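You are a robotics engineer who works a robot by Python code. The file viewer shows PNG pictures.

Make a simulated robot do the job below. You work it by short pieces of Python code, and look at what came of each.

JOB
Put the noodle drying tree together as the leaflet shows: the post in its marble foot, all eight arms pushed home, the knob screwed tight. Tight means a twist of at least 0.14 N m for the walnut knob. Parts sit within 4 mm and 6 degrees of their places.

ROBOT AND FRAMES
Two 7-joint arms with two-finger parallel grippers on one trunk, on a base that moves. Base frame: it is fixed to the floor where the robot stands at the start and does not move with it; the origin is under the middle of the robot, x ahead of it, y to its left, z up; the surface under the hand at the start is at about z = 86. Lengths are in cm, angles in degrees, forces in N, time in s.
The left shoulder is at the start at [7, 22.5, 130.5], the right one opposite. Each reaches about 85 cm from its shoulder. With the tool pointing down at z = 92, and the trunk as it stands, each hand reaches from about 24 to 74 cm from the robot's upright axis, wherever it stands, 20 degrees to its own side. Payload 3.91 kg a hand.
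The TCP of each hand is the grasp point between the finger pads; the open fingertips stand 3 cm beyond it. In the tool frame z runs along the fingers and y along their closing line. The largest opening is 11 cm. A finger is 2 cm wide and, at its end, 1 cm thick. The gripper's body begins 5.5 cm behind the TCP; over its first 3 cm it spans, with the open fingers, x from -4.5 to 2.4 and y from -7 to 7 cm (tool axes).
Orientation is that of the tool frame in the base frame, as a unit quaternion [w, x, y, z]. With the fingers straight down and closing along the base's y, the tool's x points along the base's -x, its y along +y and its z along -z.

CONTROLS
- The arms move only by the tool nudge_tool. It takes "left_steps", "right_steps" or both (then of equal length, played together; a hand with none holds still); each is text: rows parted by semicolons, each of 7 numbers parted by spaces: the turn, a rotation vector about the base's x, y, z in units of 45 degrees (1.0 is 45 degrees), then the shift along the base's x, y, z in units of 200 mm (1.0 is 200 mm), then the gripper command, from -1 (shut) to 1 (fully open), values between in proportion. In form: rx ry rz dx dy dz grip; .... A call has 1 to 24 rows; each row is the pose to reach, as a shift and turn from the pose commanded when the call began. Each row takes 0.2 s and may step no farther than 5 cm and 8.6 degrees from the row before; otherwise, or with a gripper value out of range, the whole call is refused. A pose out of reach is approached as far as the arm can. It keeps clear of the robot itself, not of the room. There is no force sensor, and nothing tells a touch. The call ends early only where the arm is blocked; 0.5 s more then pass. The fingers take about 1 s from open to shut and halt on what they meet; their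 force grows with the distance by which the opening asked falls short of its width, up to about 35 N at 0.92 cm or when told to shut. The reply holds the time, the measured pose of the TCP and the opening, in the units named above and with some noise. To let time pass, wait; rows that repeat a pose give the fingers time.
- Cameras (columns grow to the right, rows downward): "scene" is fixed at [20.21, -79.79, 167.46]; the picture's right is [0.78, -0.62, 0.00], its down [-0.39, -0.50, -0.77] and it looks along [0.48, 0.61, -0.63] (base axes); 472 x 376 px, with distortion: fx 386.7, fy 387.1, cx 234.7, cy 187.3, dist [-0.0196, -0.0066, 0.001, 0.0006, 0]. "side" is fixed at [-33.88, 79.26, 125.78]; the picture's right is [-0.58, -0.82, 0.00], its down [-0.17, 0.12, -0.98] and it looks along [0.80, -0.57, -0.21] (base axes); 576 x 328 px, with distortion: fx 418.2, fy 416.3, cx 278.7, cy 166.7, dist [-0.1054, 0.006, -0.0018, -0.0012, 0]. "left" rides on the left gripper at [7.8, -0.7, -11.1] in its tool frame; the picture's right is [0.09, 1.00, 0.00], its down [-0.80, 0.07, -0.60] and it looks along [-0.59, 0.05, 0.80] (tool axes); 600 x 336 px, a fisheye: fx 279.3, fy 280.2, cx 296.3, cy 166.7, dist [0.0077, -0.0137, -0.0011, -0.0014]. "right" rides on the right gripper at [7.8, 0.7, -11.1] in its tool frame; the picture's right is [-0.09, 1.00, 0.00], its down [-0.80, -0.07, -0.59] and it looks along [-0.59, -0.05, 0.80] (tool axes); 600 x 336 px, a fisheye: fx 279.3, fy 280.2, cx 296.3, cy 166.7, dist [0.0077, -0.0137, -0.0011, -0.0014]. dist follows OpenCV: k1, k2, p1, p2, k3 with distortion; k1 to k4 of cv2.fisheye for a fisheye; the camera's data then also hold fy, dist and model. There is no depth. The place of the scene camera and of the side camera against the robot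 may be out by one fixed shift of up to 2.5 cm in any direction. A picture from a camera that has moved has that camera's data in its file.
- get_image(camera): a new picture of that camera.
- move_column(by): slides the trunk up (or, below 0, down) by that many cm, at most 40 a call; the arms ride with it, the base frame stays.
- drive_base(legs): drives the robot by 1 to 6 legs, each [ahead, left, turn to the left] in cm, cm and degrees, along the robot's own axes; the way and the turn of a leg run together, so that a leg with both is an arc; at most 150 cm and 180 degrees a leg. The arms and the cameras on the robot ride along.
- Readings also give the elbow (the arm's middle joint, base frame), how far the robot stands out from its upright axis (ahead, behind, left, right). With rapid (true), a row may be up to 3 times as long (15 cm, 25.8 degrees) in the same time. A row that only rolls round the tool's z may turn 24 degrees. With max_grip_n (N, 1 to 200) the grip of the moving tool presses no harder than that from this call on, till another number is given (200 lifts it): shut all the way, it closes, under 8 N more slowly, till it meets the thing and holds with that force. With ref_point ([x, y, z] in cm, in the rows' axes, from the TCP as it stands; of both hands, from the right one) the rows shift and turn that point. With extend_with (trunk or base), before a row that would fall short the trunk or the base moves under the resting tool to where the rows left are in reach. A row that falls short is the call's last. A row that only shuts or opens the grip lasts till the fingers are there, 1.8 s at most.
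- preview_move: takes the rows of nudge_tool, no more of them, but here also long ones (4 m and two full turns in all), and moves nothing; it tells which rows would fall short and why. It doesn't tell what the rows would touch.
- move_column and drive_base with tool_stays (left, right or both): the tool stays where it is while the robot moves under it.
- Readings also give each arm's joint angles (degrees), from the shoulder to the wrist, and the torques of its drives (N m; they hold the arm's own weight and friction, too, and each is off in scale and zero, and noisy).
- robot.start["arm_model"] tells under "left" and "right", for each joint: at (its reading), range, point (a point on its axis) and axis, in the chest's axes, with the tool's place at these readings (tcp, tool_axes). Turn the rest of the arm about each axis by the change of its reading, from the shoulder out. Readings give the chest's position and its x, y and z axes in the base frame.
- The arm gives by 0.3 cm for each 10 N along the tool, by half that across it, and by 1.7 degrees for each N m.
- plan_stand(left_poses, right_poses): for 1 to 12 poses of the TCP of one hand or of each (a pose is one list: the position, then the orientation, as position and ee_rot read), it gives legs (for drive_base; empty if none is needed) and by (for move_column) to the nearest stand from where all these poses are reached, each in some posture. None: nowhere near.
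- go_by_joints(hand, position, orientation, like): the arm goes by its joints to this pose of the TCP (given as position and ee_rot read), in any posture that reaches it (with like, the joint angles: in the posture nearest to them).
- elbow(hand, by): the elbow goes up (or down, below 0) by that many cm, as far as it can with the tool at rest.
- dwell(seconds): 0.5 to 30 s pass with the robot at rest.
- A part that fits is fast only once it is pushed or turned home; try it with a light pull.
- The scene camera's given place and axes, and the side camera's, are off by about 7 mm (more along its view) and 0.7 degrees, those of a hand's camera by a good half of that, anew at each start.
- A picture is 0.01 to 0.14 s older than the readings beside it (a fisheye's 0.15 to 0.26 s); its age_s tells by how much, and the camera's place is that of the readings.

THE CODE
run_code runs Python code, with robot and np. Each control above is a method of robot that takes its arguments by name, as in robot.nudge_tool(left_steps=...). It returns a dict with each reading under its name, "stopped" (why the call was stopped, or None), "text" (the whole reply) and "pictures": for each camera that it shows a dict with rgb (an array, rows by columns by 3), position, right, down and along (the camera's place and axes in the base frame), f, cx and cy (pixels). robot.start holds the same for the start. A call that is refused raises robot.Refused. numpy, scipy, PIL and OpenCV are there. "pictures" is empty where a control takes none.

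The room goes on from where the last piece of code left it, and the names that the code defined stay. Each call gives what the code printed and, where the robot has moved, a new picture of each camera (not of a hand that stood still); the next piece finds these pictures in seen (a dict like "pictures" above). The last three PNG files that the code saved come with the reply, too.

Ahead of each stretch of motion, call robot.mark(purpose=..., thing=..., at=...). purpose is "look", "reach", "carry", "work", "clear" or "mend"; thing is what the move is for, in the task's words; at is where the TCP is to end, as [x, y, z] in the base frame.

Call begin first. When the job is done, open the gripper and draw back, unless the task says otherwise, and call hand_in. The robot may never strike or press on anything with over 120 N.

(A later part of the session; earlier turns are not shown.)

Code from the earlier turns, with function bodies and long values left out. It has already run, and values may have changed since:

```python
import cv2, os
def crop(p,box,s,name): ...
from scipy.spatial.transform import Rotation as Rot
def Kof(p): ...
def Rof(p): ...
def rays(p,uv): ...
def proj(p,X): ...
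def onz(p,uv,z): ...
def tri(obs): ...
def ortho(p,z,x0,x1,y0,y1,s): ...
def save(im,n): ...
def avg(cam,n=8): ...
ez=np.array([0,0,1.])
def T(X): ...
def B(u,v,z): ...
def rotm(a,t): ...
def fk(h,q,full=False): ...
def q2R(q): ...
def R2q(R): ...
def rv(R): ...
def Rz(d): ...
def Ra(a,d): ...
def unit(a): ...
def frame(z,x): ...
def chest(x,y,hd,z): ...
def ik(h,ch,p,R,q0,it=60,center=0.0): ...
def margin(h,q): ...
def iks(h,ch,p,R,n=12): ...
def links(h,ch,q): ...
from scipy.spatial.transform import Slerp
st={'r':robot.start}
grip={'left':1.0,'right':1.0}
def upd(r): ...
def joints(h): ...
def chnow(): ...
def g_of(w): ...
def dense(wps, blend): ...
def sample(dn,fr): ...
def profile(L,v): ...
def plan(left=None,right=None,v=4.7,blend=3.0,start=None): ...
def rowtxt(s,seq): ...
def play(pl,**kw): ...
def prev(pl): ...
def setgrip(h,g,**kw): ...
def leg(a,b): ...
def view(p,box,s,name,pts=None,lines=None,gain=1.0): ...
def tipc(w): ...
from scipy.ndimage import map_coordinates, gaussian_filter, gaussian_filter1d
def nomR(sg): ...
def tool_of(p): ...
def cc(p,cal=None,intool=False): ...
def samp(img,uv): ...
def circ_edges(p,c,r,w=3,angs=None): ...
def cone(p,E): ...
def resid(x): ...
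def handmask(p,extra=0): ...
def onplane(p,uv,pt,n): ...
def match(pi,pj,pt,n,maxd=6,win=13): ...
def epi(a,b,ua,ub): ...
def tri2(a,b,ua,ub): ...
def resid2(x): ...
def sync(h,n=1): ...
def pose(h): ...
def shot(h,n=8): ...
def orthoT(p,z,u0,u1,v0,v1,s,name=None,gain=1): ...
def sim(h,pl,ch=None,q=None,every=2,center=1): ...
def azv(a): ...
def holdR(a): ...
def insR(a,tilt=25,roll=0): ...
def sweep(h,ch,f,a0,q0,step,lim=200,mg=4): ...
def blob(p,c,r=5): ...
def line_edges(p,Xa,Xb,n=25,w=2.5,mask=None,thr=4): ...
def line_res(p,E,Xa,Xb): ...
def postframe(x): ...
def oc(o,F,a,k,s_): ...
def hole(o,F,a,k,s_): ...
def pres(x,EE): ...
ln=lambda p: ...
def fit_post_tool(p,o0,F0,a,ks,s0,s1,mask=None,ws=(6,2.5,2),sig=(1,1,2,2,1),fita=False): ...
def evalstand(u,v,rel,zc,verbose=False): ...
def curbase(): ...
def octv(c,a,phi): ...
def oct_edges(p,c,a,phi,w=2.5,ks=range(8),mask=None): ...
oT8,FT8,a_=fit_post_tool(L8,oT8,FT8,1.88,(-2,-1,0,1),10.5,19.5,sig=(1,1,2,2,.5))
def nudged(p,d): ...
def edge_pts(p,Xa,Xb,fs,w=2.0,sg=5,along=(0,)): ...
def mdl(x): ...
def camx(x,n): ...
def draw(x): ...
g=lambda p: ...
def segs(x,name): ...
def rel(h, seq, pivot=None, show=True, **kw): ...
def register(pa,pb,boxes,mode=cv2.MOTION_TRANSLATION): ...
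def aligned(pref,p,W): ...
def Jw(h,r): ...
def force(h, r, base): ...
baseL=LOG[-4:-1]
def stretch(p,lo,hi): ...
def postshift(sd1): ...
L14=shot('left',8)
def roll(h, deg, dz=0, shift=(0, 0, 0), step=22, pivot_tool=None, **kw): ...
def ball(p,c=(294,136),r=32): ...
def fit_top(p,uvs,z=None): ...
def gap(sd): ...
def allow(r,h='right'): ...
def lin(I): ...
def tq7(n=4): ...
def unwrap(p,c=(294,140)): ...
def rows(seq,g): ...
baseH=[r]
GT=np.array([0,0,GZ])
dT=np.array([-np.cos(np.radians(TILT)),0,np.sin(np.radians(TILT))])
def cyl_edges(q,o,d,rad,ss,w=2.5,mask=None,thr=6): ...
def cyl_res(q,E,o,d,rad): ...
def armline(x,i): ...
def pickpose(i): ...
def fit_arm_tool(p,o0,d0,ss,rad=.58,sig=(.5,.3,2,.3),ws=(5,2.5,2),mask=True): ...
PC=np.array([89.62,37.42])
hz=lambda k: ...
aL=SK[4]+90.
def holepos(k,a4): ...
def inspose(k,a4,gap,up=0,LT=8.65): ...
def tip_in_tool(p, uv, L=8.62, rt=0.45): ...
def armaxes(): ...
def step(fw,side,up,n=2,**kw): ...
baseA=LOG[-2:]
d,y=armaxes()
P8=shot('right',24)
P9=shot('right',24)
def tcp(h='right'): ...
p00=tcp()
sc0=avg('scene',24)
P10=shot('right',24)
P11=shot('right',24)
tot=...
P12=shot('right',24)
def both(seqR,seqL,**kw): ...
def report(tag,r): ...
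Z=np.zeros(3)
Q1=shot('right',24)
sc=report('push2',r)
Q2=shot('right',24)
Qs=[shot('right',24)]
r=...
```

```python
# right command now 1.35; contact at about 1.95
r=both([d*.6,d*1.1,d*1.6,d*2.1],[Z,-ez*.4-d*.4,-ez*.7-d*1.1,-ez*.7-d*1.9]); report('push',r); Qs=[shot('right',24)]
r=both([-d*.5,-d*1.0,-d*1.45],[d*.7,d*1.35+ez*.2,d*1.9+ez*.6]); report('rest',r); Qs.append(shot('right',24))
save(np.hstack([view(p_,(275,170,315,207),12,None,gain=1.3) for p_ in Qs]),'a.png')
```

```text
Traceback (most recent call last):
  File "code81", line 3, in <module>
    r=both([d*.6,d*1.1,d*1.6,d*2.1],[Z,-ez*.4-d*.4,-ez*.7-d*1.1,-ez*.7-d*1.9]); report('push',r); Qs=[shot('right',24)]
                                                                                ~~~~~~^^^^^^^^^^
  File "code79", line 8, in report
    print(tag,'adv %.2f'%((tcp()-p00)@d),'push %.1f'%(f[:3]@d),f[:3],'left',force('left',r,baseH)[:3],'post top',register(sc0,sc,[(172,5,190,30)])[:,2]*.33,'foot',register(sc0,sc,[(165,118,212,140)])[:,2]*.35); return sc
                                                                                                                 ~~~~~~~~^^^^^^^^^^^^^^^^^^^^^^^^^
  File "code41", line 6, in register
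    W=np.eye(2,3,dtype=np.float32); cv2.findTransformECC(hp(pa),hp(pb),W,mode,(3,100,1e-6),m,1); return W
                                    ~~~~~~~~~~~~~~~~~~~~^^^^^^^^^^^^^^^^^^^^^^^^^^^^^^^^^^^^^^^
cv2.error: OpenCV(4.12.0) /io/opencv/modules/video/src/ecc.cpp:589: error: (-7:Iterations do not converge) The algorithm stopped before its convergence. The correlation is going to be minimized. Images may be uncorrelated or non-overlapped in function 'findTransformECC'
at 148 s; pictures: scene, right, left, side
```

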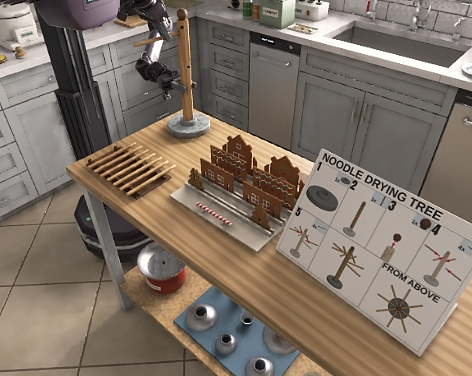

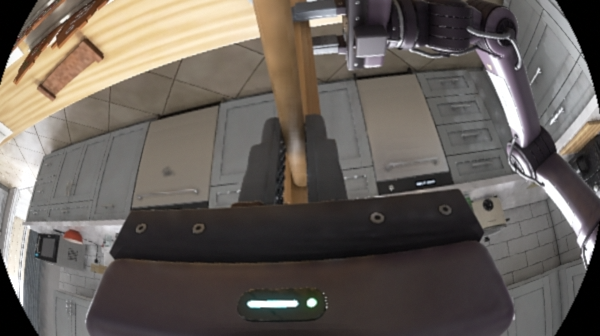

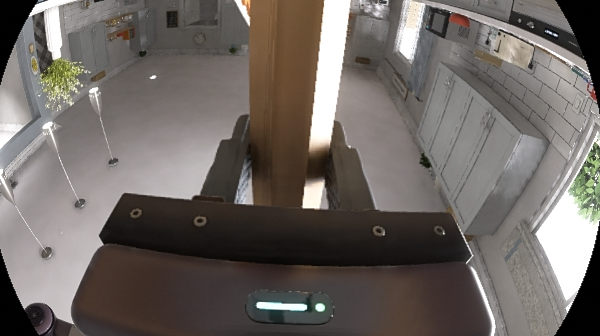

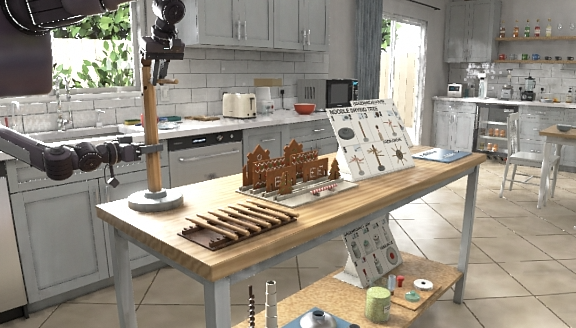

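```python
_reg=register
def register(pa,pb,boxes,mode=cv2.MOTION_TRANSLATION):
    try: return _reg(pa,pb,boxes,mode)
    except cv2.error: return np.full((2,3),np.nan)
report('push',st['r']); Qs=[shot('right',24)]
r=both([-d*.5,-d*1.0,-d*1.45],[d*.7,d*1.35+ez*.2,d*1.9+ez*.6]); report('rest',r); Qs.append(shot('right',24))
save(np.hstack([view(p_,(275,170,315,207),12,None,gain=1.3) for p_ in Qs]),'a.png')
```

```text
push adv 3.01 push 23.9 [23.7   3.6  -0.07] left [-40.73 -14.43 -14.05] post top [nan nan] foot [-0.02 -0.02]
rest adv 2.03 push -0.3 [-0.39  0.88  6.04] left [-3.53 -2.27 -1.15] post top [-0.07  0.08] foot [-0.02 -0.03]
at 149 s; pictures: scene, right, left, side, a.png
```

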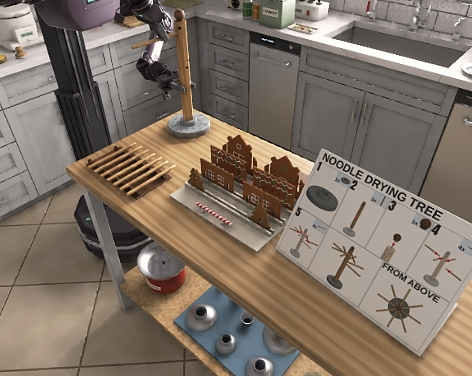

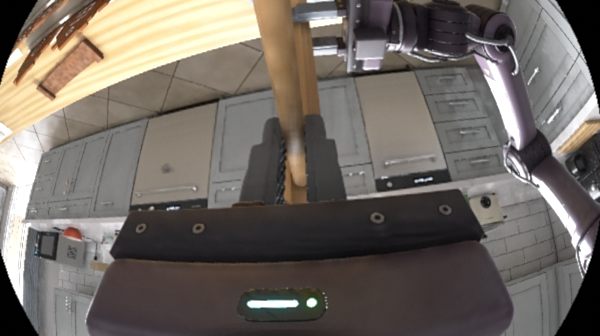

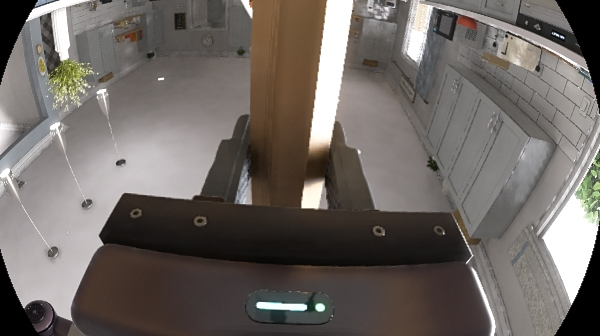

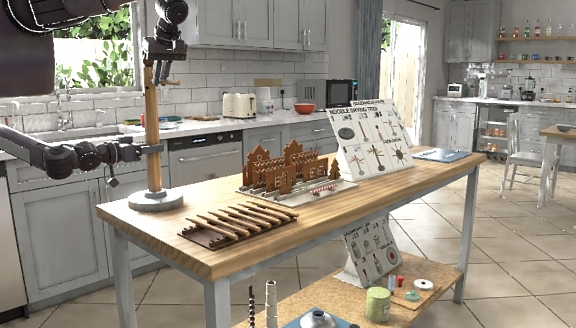

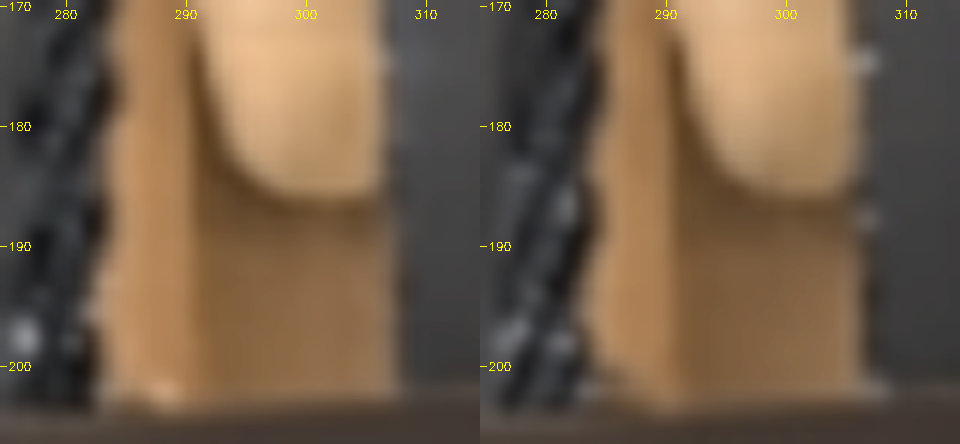

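```python
Qs=[]
r=step(-.05,0,-.25,n=1,show=False); report('level',r); Qs.append(shot('right',24))
for i in range(2):
    r=step(-.18,0,0,n=1,show=False); report('pull',r); Qs.append(shot('right',24))
save(np.hstack([view(p_,(275,170,315,207),12,None,gain=1.3) for p_ in Qs]),'a.png')
```

```text
level adv 2.01 push -1.1 [-1.11  0.29  0.41] left [-3.52 -2.75  0.16] post top [-0.11  0.08] foot [-0.01 -0.01]
pull adv 1.77 push -2.8 [-2.82  0.3  -0.03] left [-1.65 -3.23 -2.14] post top [-0.15  0.12] foot [-0.02 -0.02]
pull adv 1.76 push -4.6 [-4.7   0.49 -0.34] left [-0.18 -1.42 -1.18] post top [-0.24  0.11] foot [-0.02 -0.03]
at 151 s; pictures: scene, left, side, a.png
```

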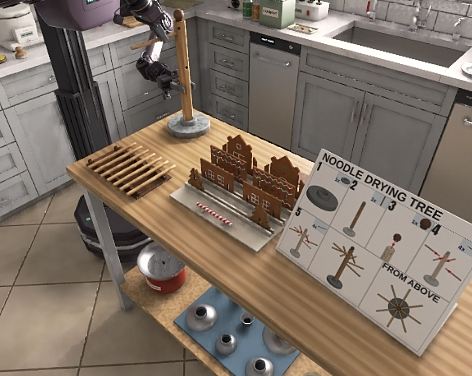

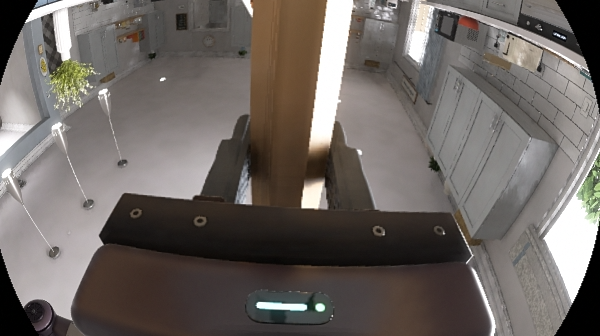

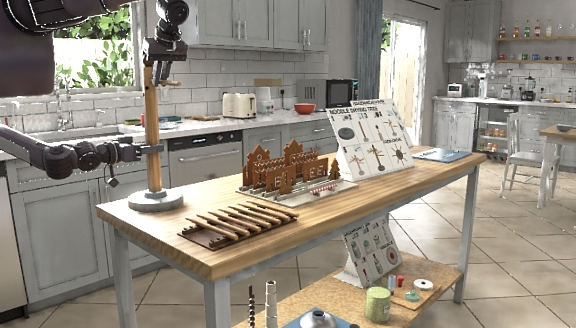

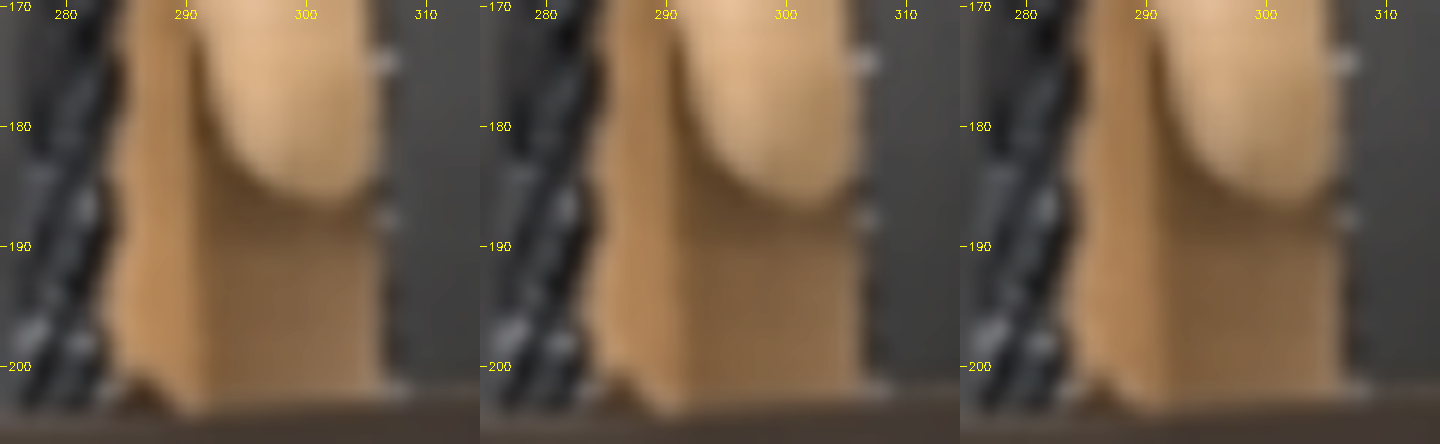

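```python
scN=avg('scene',32); Qn=shot('right',32)
save(np.vstack([view(s_,(105,5,200,60),11,None) for s_ in (sc0,sc,scN)]),'a.png')
def hp(p,box,s):
    x0,y0,x1,y1=box; I=np.log(p['rgb'].astype(float).mean(2)+5); J=gaussian_filter(I,.8)-gaussian_filter(I,3)
    q=dict(p); q['rgb']=np.repeat(np.clip(128+J*2500,0,255).astype(np.uint8)[...,None],3,2); return view(q,box,s,None)
save(np.hstack([hp(p_,(245,0,320,205),5) for p_ in (P9,P11,Qn)]),'b.png')
```

```text
at 151 s; pictures: a.png, b.png
```

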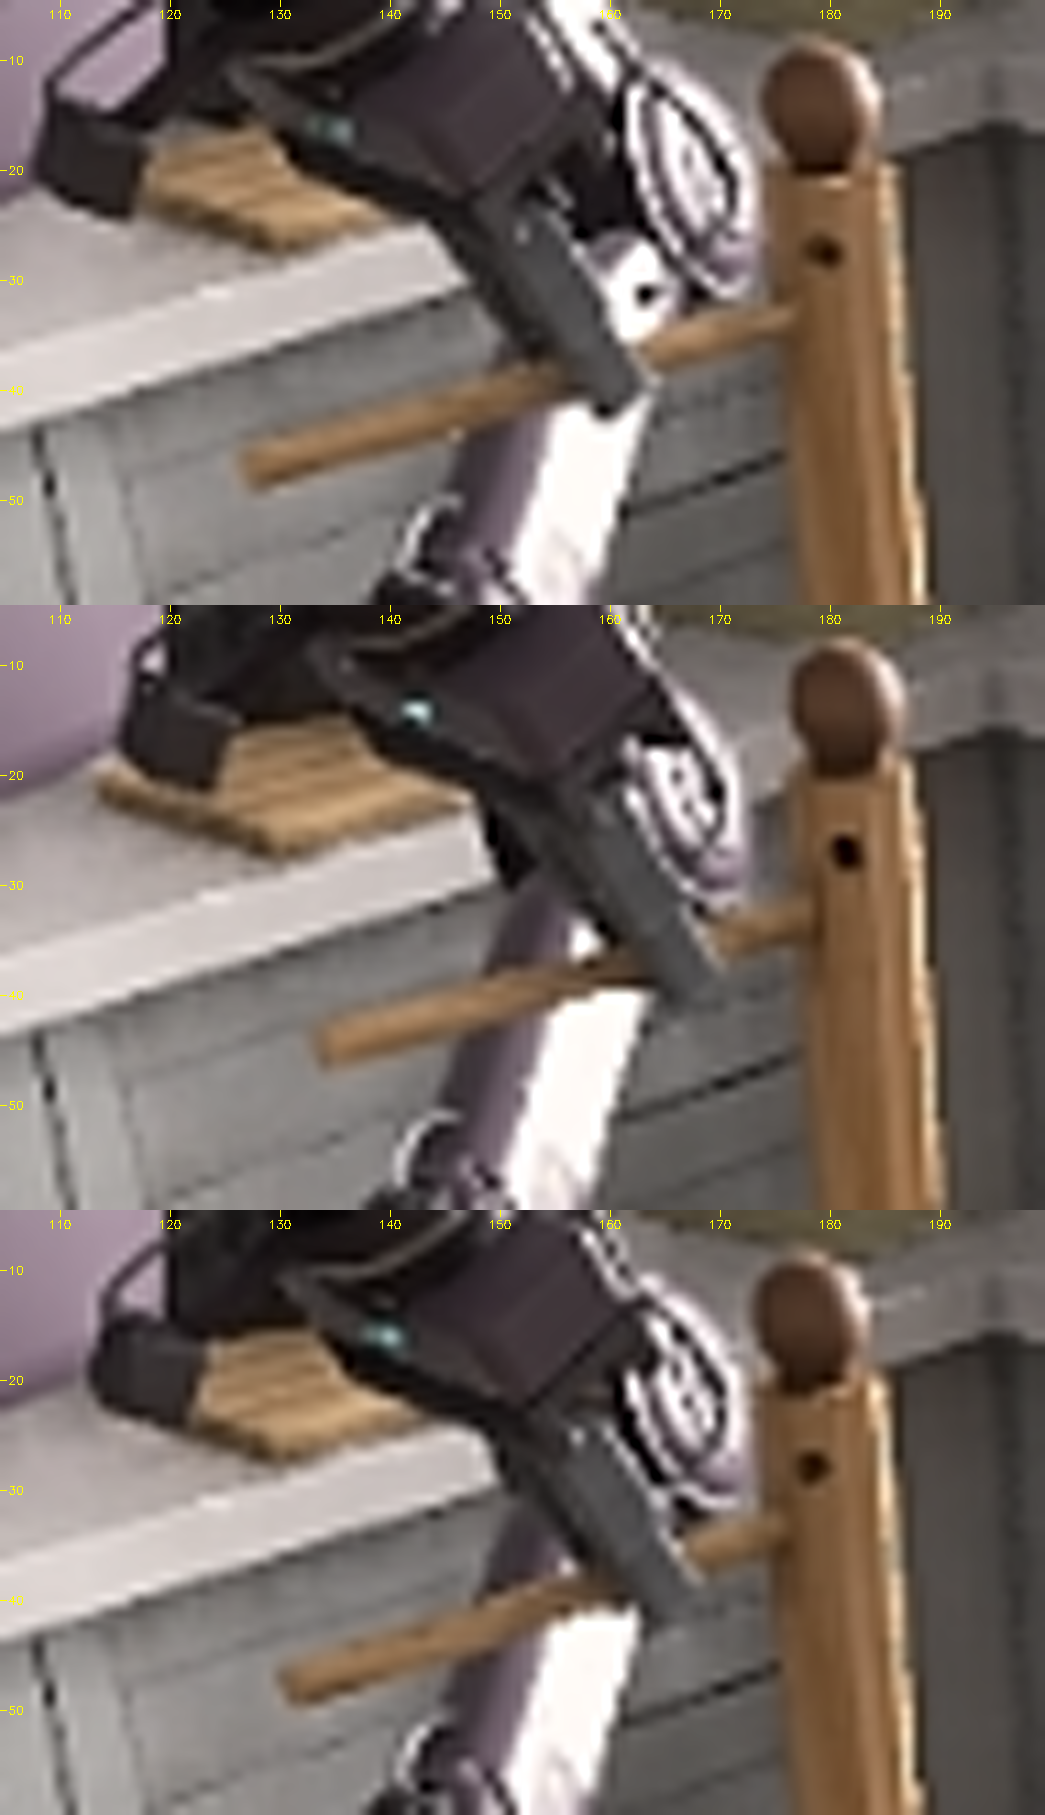

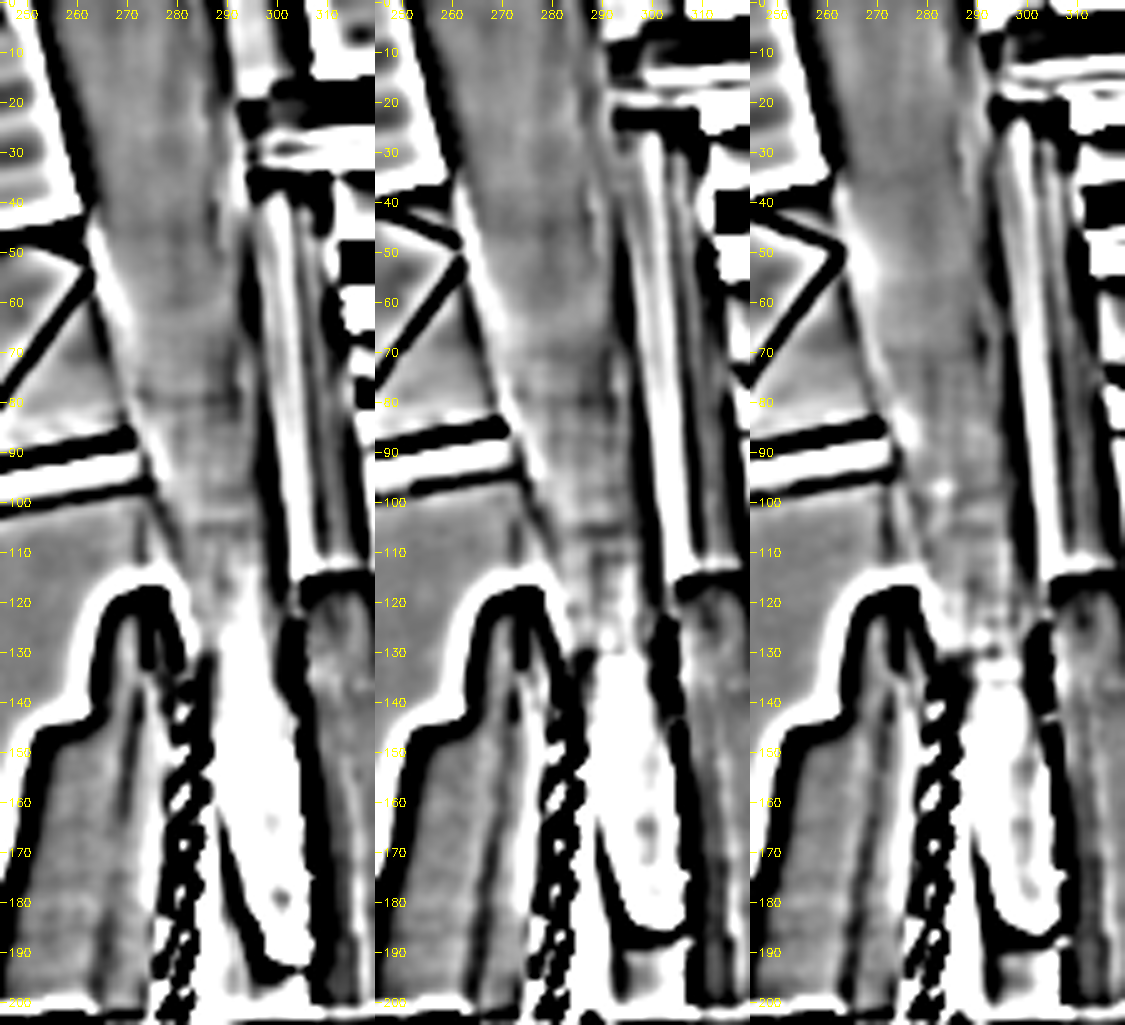

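```python
r=step(.5,0,0,n=2,show=False); report('neutral',r)
setgrip('right',g_of(1.7)); report('open',st['r']); scO=avg('scene',24); Qs=[shot('right',24)]
setgrip('right',-1); report('closed',st['r'])
for i in range(2):
    r=step(-.22,0,0,n=1,show=False); report('pull',r); Qs.append(shot('right',24))
scP=avg('scene',24)
save(np.hstack([view(p_,(275,170,315,207),12,None,gain=1.3) for p_ in Qs]),'a.png'); save(np.vstack([view(s_,(120,15,195,58),12,None) for s_ in (scO,scP)]),'b.png')
```

```text
neutral adv 2.09 push 1.6 [ 1.6  -0.17  0.98] left [-4.3  -5.58 -1.91] post top [-0.03 -0.01] foot [-0.02 -0.03]
right opening 1.71 None
open adv 2.15 push -1.3 [-1.46  2.38  1.56] left [-2.34 -3.96 -2.03] post top [-0.12  0.08] foot [-0.02 -0.02]
right opening 1.12 None
closed adv 2.23 push -1.4 [-1.44  1.    3.86] left [-2.73 -3.39 -1.41] post top [-0.11  0.05] foot [-0.02 -0.03]
pull adv 1.94 push -2.5 [-2.54  0.8  -0.27] left [-2.11 -2.95 -0.87] post top [-0.14  0.07] foot [-0.02 -0.03]
pull adv 1.65 push -0.4 [-0.25 -1.24  1.73] left [-2.55 -3.1  -1.05] post top [-0.13  0.07] foot [-0.02 -0.03]
at 154 s; pictures: scene, left, side, a.png, b.png
```

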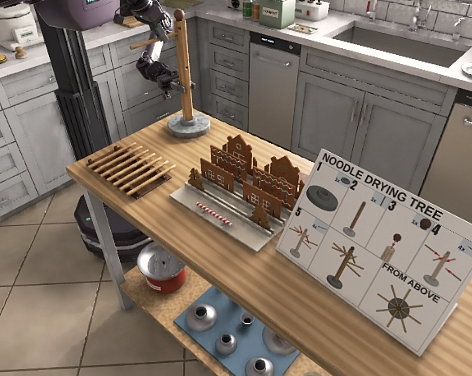

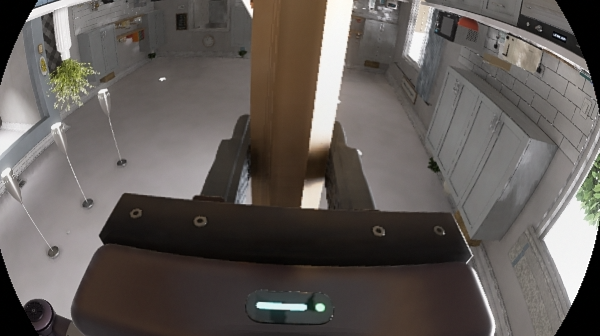

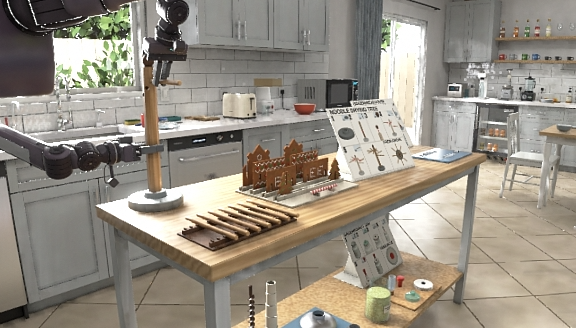

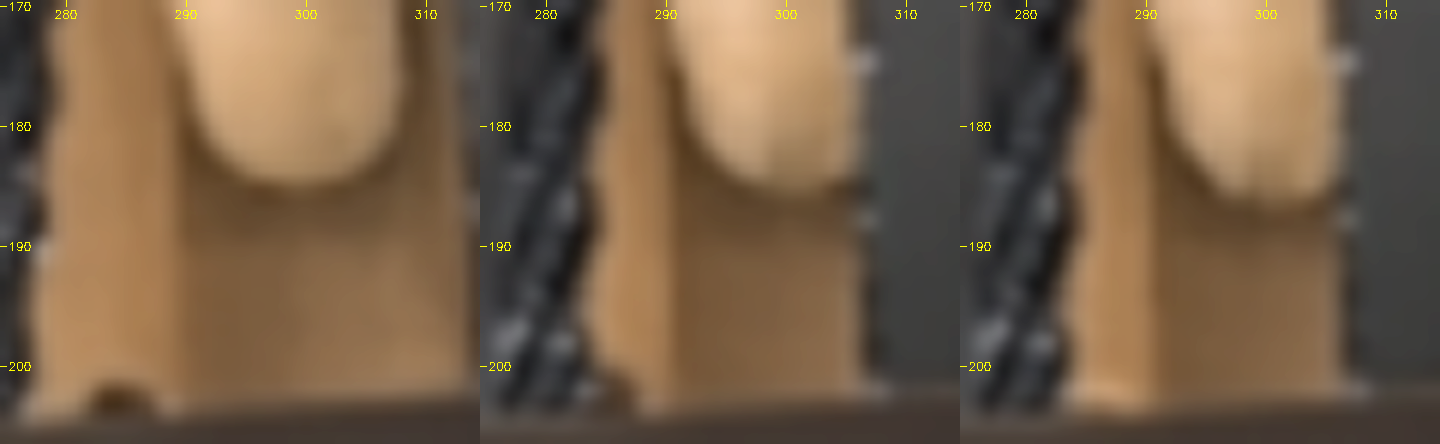

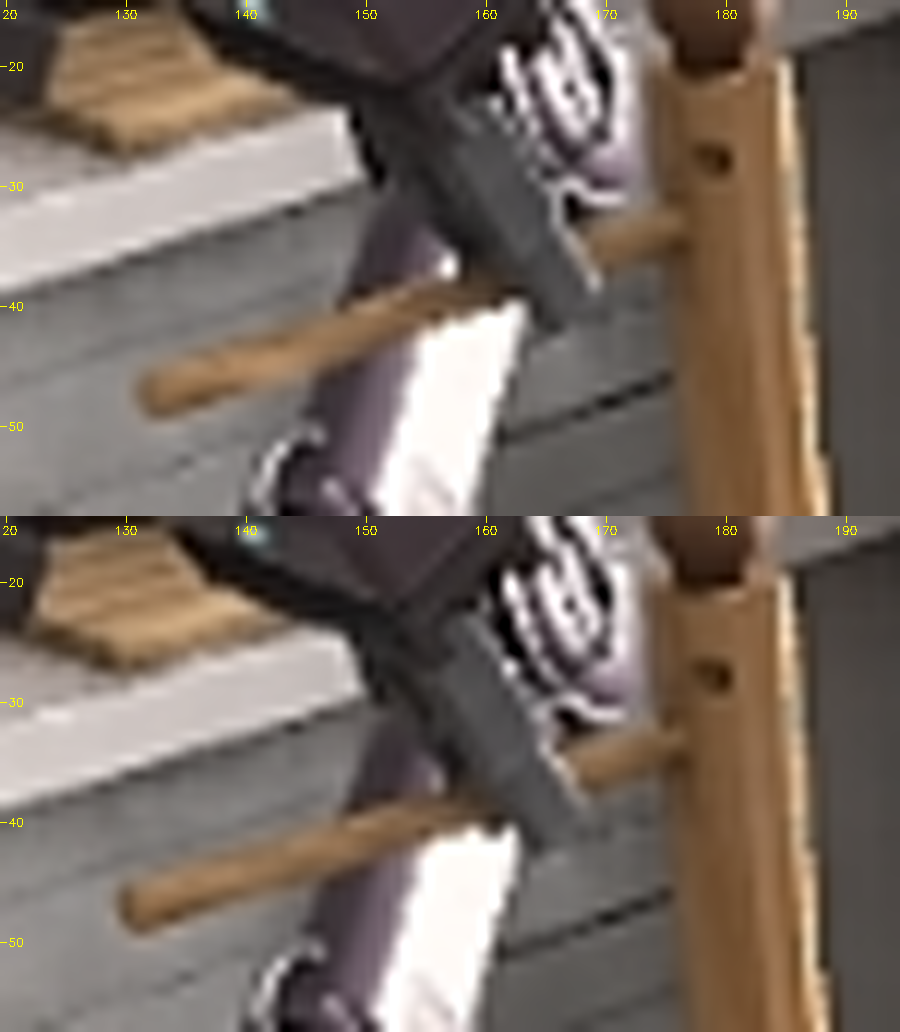

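```python
r=rel('right',[(d*.45,Z),(d*.95,Z)],show=False); report('home',r)
r=step(-.3,0,0,n=1,show=False); report('eased',r)
robot.mark(purpose='clear',thing='arm 1',at=(pose('right')[0]+[-2,0,4]).round(1).tolist())
setgrip('right',g_of(2.7)); Qh=shot('right',16)
def leftpost():
    p,R=pose('left'); p=(p+np.array(st['r']['left_position']))/2; c=p+R[:,2]*.89; return c,np.degrees(np.arctan2(-R[1,2],-R[0,2])),R
print(leftpost()[:2],force('left',st['r'],baseL))
for p_,dep in ((P8,.3),(P9,1.0)):
    tp=p_['tp']+p_['tR']@(GT+dT*(8.62-dep)); print('hole by right hand',tp,'model',holepos(6,aL)[0])
view(Qh,(260,150,340,210),10,'a.png');
```

```text
home adv 2.42 push 3.2 [ 3.13  1.44 -0.89] left [-6.4  -3.59 -1.04] post top [ 0.16 -0.08] foot [-0.02 -0.03]
eased adv 2.38 push 1.2 [ 1.15  0.2  -1.58] left [-5.68 -4.61 -2.08] post top [ 0.08 -0.02] foot [-0.02 -0.03]
right opening 2.71 None
(array([ 89.59,  37.33, 104.03]), np.float64(94.6379917047399)) [ -1.17   0.88 -10.99  -0.32  -0.03   0.42]
hole by right hand [ 88.03  37.4  123.94] model [ 87.73  37.27 123.65]
hole by right hand [ 87.99  37.33 123.96] model [ 87.73  37.27 123.65]
at 156 s; pictures: scene, right, left, side, a.png
```

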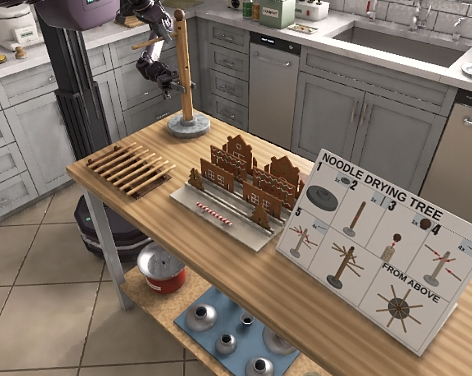

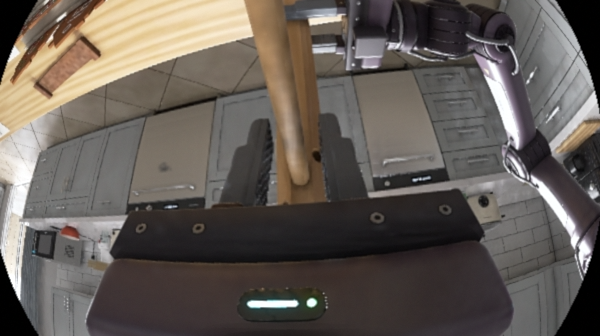

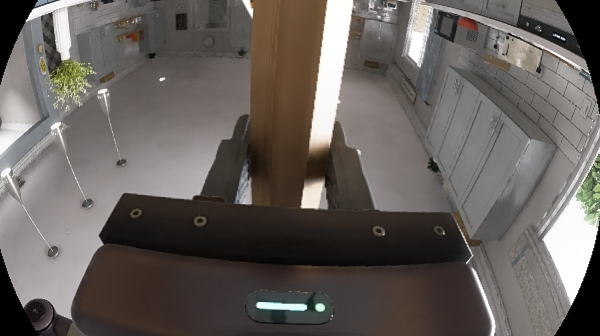

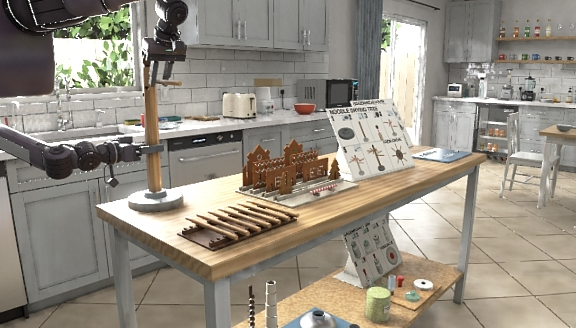

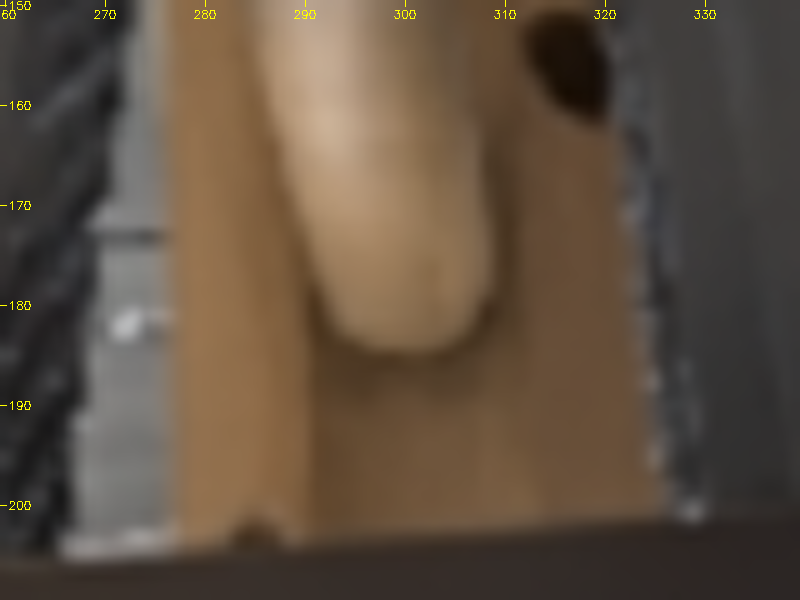

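```python
def ease(n):
    t=np.arange(1,n+1)/n; return .5*t+.5*(3*t*t-2*t**3)
def left_seq(n,segs):
    # segs: (first row, rows, turn deg about the post, dz, opening or None)
    p,R=pose('left'); c=p+R[:,2]*.89; a_=np.zeros(n); z=np.zeros(n); g_=np.full(n,float(grip['left']))
    for i0,m,deg,dz,gg in segs:
        e=np.r_[np.zeros(i0),ease(m),np.ones(max(0,n-i0-m))][:n]; a_+=deg*e; z+=dz*e
        if gg is not None: g_[i0:]=gg
    return (p,R),[(c+Rz(a_[i])@(p-c)+[0,0,z[i]],Rz(a_[i])@R,g_[i]) for i in range(n)]
def withleft(pl,segs):
    s0,seq=pl; n=max(len(seq['right']),max(i0+m for i0,m,*_ in segs)); sr=seq['right']+[seq['right'][-1]]*(n-len(seq['right']))
    sl0,sl=left_seq(n,segs); return {'right':s0['right'],'left':sl0},{'right':sr,'left':sl}
def fetchplan(i,az,v=4.7):
    p,R=pose('right'); pk,Rk=pickpose(i); G_=p+R@GT; c=np.r_[PC,0]; g_=g_of(2.7)
    Rm=Slerp([0,1],Rot.from_matrix([R,Rk]))([.4]).as_matrix()[0]
    a2=az+(190.5-az)*.35; out=c+azv(a2)*27+ez*(G_[2]+3.5)
    return plan(right=[(p-R[:,2]*2+ez*2.5,R,g_),(out-Rm@GT,Rm,g_),(pk-Rk[:,2]*7,Rk,g_),(pk,Rk,g_)],blend=2.0,v=v)
def clearance(pl,arms,h='right'):
    # smallest gap between the hand (boxes) and the tree's arms/post; arms: list of (azimuth, z)
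    pts=[np.r_[PC,z]+azv(a_)*t for a_,z in arms for t in np.arange(2,19.6,.8)]; n_=len(pts); pts=np.array(pts+[np.r_[PC,z] for z in np.arange(90,130.5,1)]); rad=np.r_[np.full(n_,.6),np.full(len(pts)-n_,2.06)]; out=[]
    for p,R,g_ in pl[1][h]:
        X=(pts-p)@R; w=max((g_+1)*5.5,1.15); ds=[]
        for lo,hi in (((-1,w/2,-5.5),(1,w/2+1.1,3)),((-1,-w/2-1.1,-5.5),(1,-w/2,3)),((-1.1,w/2,-5.5),(1.1,w/2+1.7,1)),((-1.1,-w/2-1.7,-5.5),(1.1,-w/2,1)),((-4.6,-7,-12),(2.6,7,-5.5)),((-5,-5,-30),(5,5,-12)),((5,-3,-15),(10.5,3,-9.5))):
            ds.append((np.linalg.norm(np.maximum(0,np.maximum(np.array(lo)-X,X-np.array(hi))),axis=1)-rad).min())
        out.append(min(ds))
    return np.round(out,1)
pl=fetchplan(1,184.5); print(clearance(pl,[(184.5,123.65)])); n=len(pl[1]['right'])
pl=withleft(pl,[(2,2,0,.35,None),(5,8,-45,0,None)]); prev(pl)
robot.mark(purpose='reach',thing='arm 2',at=pickpose(1)[0].round(1).tolist())
r=play(pl); print(leftpost()[:2],force('left',r,baseL))
P2=shot('right',12); oa,da=fit_arm_tool(P2,GT,dT,np.arange(-7,0,.4),rad=.6,sig=(.3,.05,1,.2),ws=(4,2,2))
view(P2,(220,0,380,215),4,'a.png',lines=[proj(cc(P2,None,True),[oa+da*t+[0,sg*.6,0] for t in np.linspace(-8,8.6,12)]) for sg in (-1,1)]);
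```

```text
[ 1.2  2.4  2.2  2.6  5.2  7.1  9.2 10.  11.7 14.6 17.3 20.2 22.3 22.4 22.4]
15 rows; every row is in reach
right T [ 13.86 -10.24  90.51] err [-0.11 -0.23  0.37] [ 0.04 -0.38  0.05] open 2.71 q [  72.6   73.5 -123.    98.1  -24.6   12.1   35.2] elb [-10.23   4.77 135.85]
left T [ 47.16 -13.47 103.84] err [-0.11  0.34 -0.4 ] [ 1.04 -0.77  0.09] open 4.02 q [ 35.7  43.9 -83.2  91.3  14.6  25.4  48.1] elb [ 80.72  24.25 121.43]
(array([ 89.41,  37.64, 103.9 ]), np.float64(49.724176865023146)) [10.22 -2.53  0.7  -0.07 -0.05 -0.91]
arm fit (side, up, yaw, pitch) [ 0.03 -0.   -0.4  -0.  ] 19 res 0.18
at 160 s; pictures: scene, right, left, side, a.png
```

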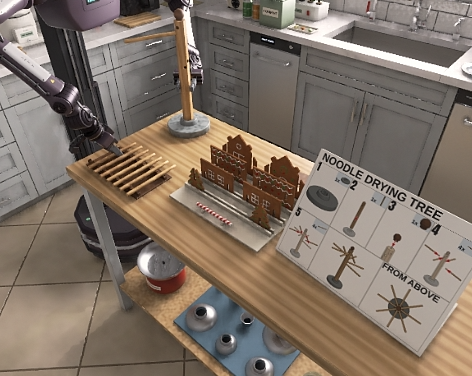

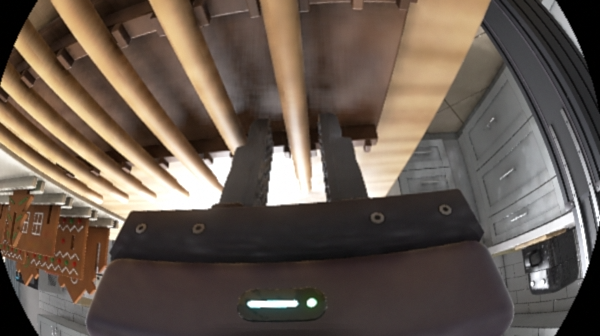

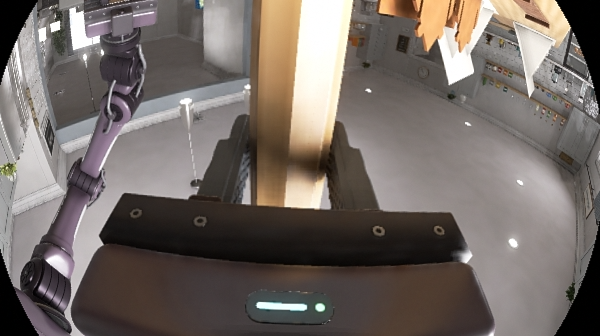

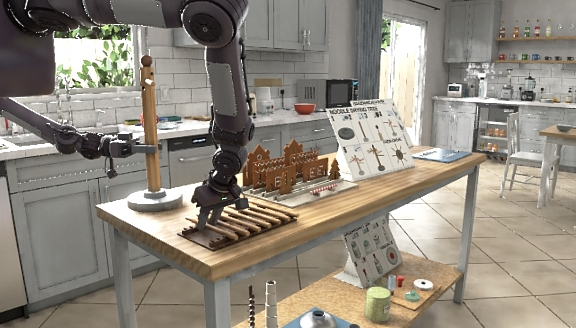

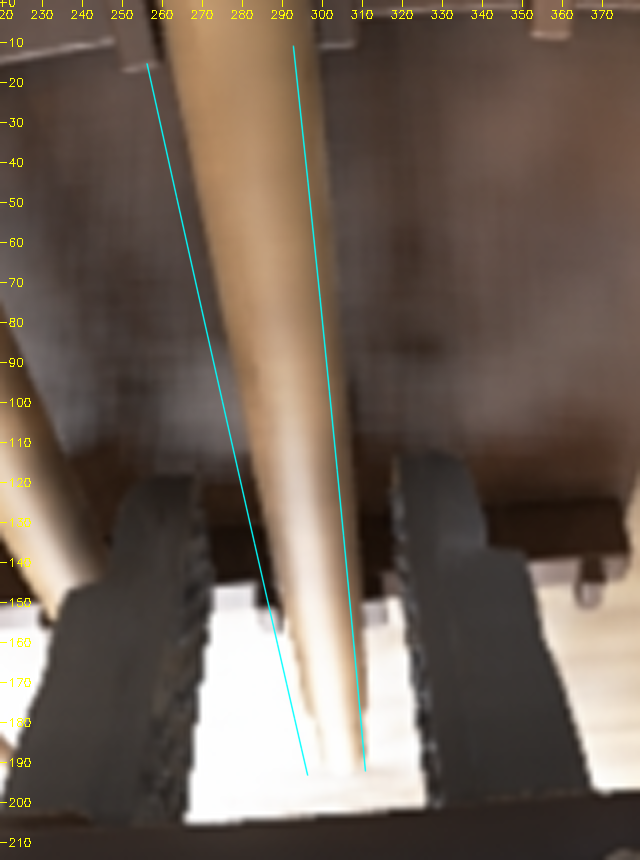

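```python
LL=shot('left',12); print(LL['tp'],LL['tR'].round(3).tolist())
F0=Ra([-1,0,0],12)@FT8; F0b=Ra([-1,0,0],-12)@FT8; o0=np.array([17.5,0,.9])
q=cc(LL,None,True)
save(np.hstack([view(LL,(230,0,370,210),4,None,lines=[proj(q,[oc(o0,F_,1.88,k,t) for t in np.linspace(10,20,10)]) for k in (-2,-1,0,1)]) for F_ in (F0,F0b)]),'a.png')
sc=avg('scene',16); sd=avg('side',16); save(np.hstack([view(sc,(120,0,220,70),7,None),view(sd,(80,40,180,110),7,None)]),'b.png')
```

```text
[ 90.02  38.35 103.84] [[0.011, 0.763, -0.646], [0.012, -0.646, -0.763], [-1.0, 0.001, -0.016]]
at 160 s; pictures: a.png, b.png
```

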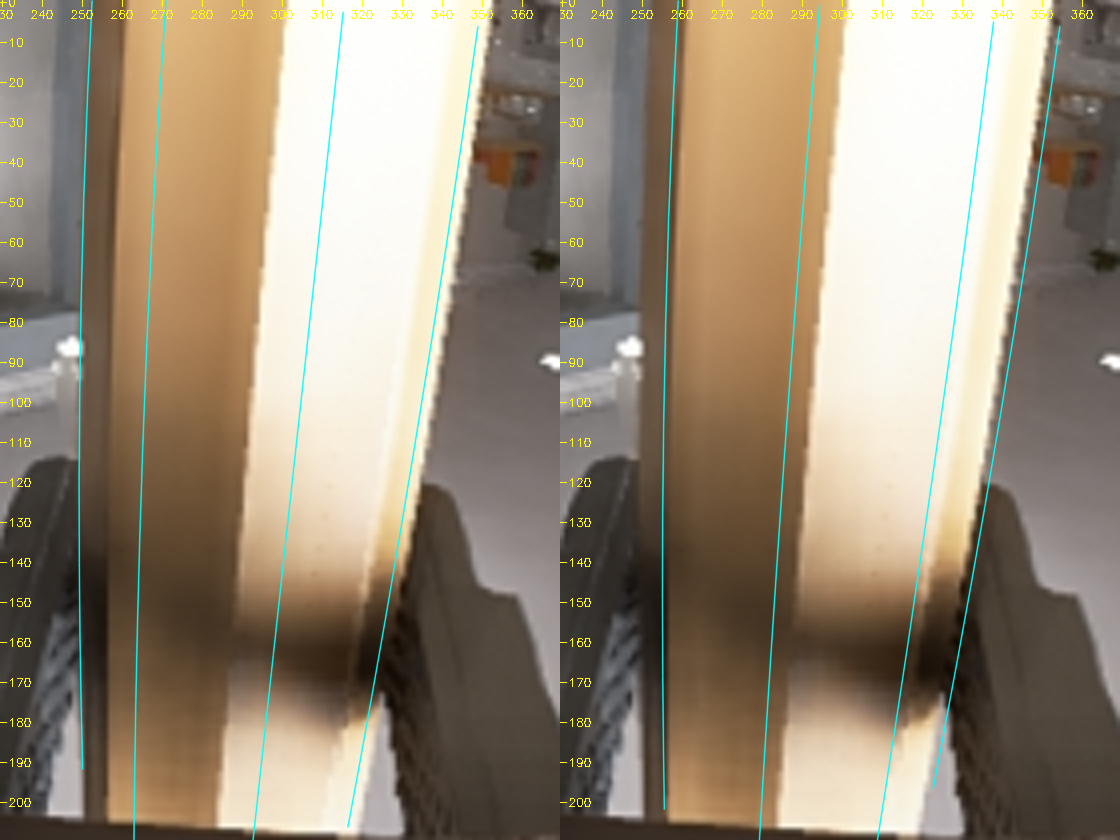

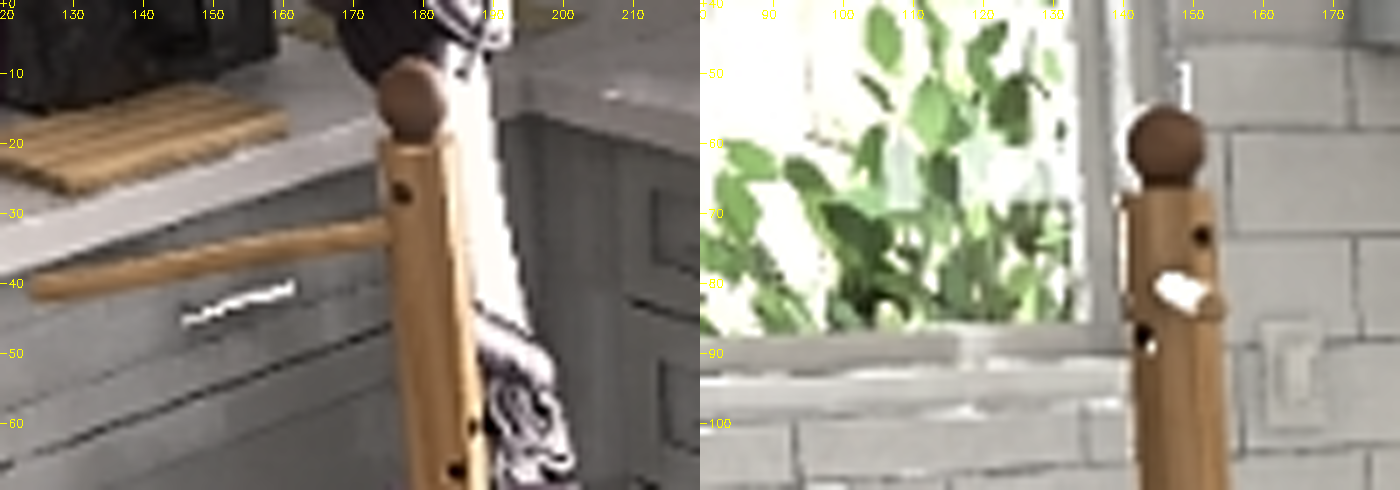

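```python
def post_from_left(p,rot=0.,ks=(-2,-1,0,1),zc=.89,show=None,ws=(5,2.5,2)):
    F0=Ra([-1,0,0],rot)@frame([-1,0,0],[0,0,-1]); 
    o_,F_,a_=fit_post_tool(p,np.array([17.5,0,zc]),F0,1.88,ks,10.5,19.,sig=(.5,.5,1,1,4),ws=ws)
    c=p['tp']+p['tR']@(o_+F_[:,2]*17.5); Fw=p['tR']@F_
    if show: view(p,(230,0,370,210),4,show,lines=[proj(cc(p,None,True),[oc(o_,F_,1.88,k,t) for t in np.linspace(10,20,10)]) for k in ks])
    return c,np.degrees(np.arctan2(Fw[1,0],Fw[0,0])),o_+F_[:,2]*17.5
print(post_from_left(L14))
print(post_from_left(LL,rot=25,ks=(-3,-2,-1,0,1),show='a.png'))
print(tri([(sc,(123.8,41)),(sd,(153,83.3))]),tri([(sc,(178.6,14.2)),(sd,(146.2,60))]))
```

```text
fit [ 0.2   0.06 -0.11  3.12  0.97  0.  ] [23, 25, 20, 25] 0.24120675288197005
(array([ 89.51,  37.87, 104.13]), np.float64(95.44792936561834), array([ 0.  , -0.07,  0.54]))
fit [ 0.18 -0.05  0.17  0.19  0.06  0.  ] [24, 24, 24, 25, 25] 0.18508525710797402
(array([ 89.55,  37.84, 103.83]), np.float64(74.78111643836576), array([ 0.  , -0.03,  0.69]))
(array([ 71.58,  43.43, 124.46]), [0.14, 0.14]) (array([ 90.41,  38.67, 130.83]), [0.07, 0.07])
at 160 s; pictures: a.png
```

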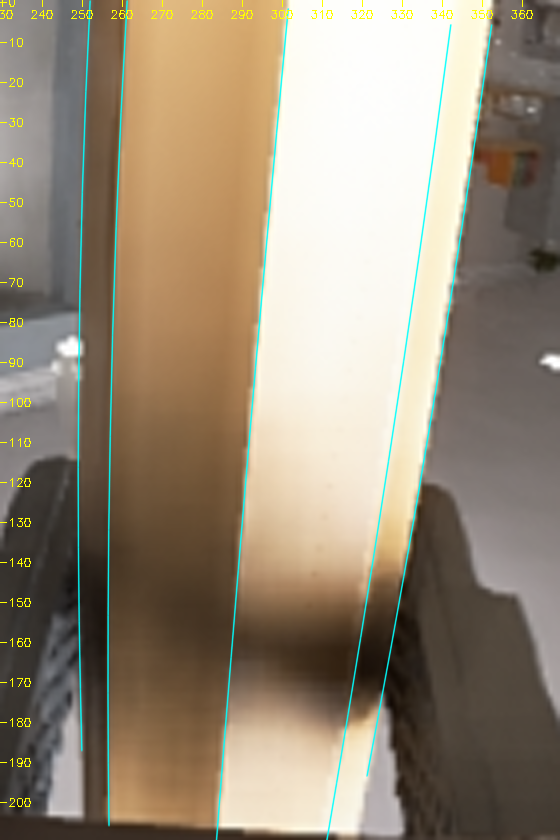

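```python
PC=np.array([89.52,37.72]); A4=74.9; HZ=101.3
d=P2['tR'][:,1]*.22+[0,0,-.3]
r=upd(robot.nudge_tool(right_steps=rows([d,d],g_of(2.7)).rsplit(' ',1)[0]+' -1',left_steps=rows([Z,Z],g_of(5.6)))); grip['right']=-1; grip['left']=g_of(5.6); print(r['right_opening'],r['left_opening'],r['stopped'])
if abs(r['right_opening']-1.11)>.1 or r['left_opening']<5.3: r=upd(robot.dwell(seconds=.5)); print(r['right_opening'],r['left_opening'])
def holdpose(az,z=None): return np.r_[PC,z or HZ]+azv(az)*.8,holdR(az)
def swing(az1,z=None):
    c,az0,R=leftpost(); az0=az1+((az0-az1+180)%360-180); z1=z or HZ
    return [holdpose(az0+(az1-az0)*f,c[2]+(z1-c[2])*min(1,f*1.5)) for f in np.linspace(0,1,7)[1:]]
robot.mark(purpose='mend',thing='post',at=holdpose(A4+45)[0].round(1).tolist())
p,R=pose('right'); pl=plan(left=swing(A4+45),right=[(p+[0,0,7],R)]); prev(pl); r=play(pl)
LL=shot('left',12); print(post_from_left(LL,show='a.png')); P3=shot('right',12); view(P3,(270,150,325,210),10,'b.png');
```

```text
1.1 5.65 None
10 rows; every row is in reach
left T [ 46.19 -13.25 101.34] err [-0.09 -0.02  0.04] [ 0.18 -0.05 -0.07] open 5.65 q [  7.5   3.3 -71.3  76.   74.1  -4.   16.3] elb [ 59.54  28.18 110.02]
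right T [13.95 -9.86 96.93] err [ 0.05  0.13 -0.08] [ 0.02 -0.05 -0.03] open 1.1 q [  79.3   82.9 -118.1  108.4  -36.7   10.5   35.2] elb [-12.19   8.53 137.98]
fit [-0.47 -0.29  0.94 -1.48  5.58 -0.  ] [6, 14, 0, 17] 0.5670620432148326
(array([ 90.03,  37.32, 101.33]), np.float64(125.4024572121481), array([0.  , 0.33, 1.42]))
at 164 s; pictures: scene, right, left, side, a.png, b.png
```

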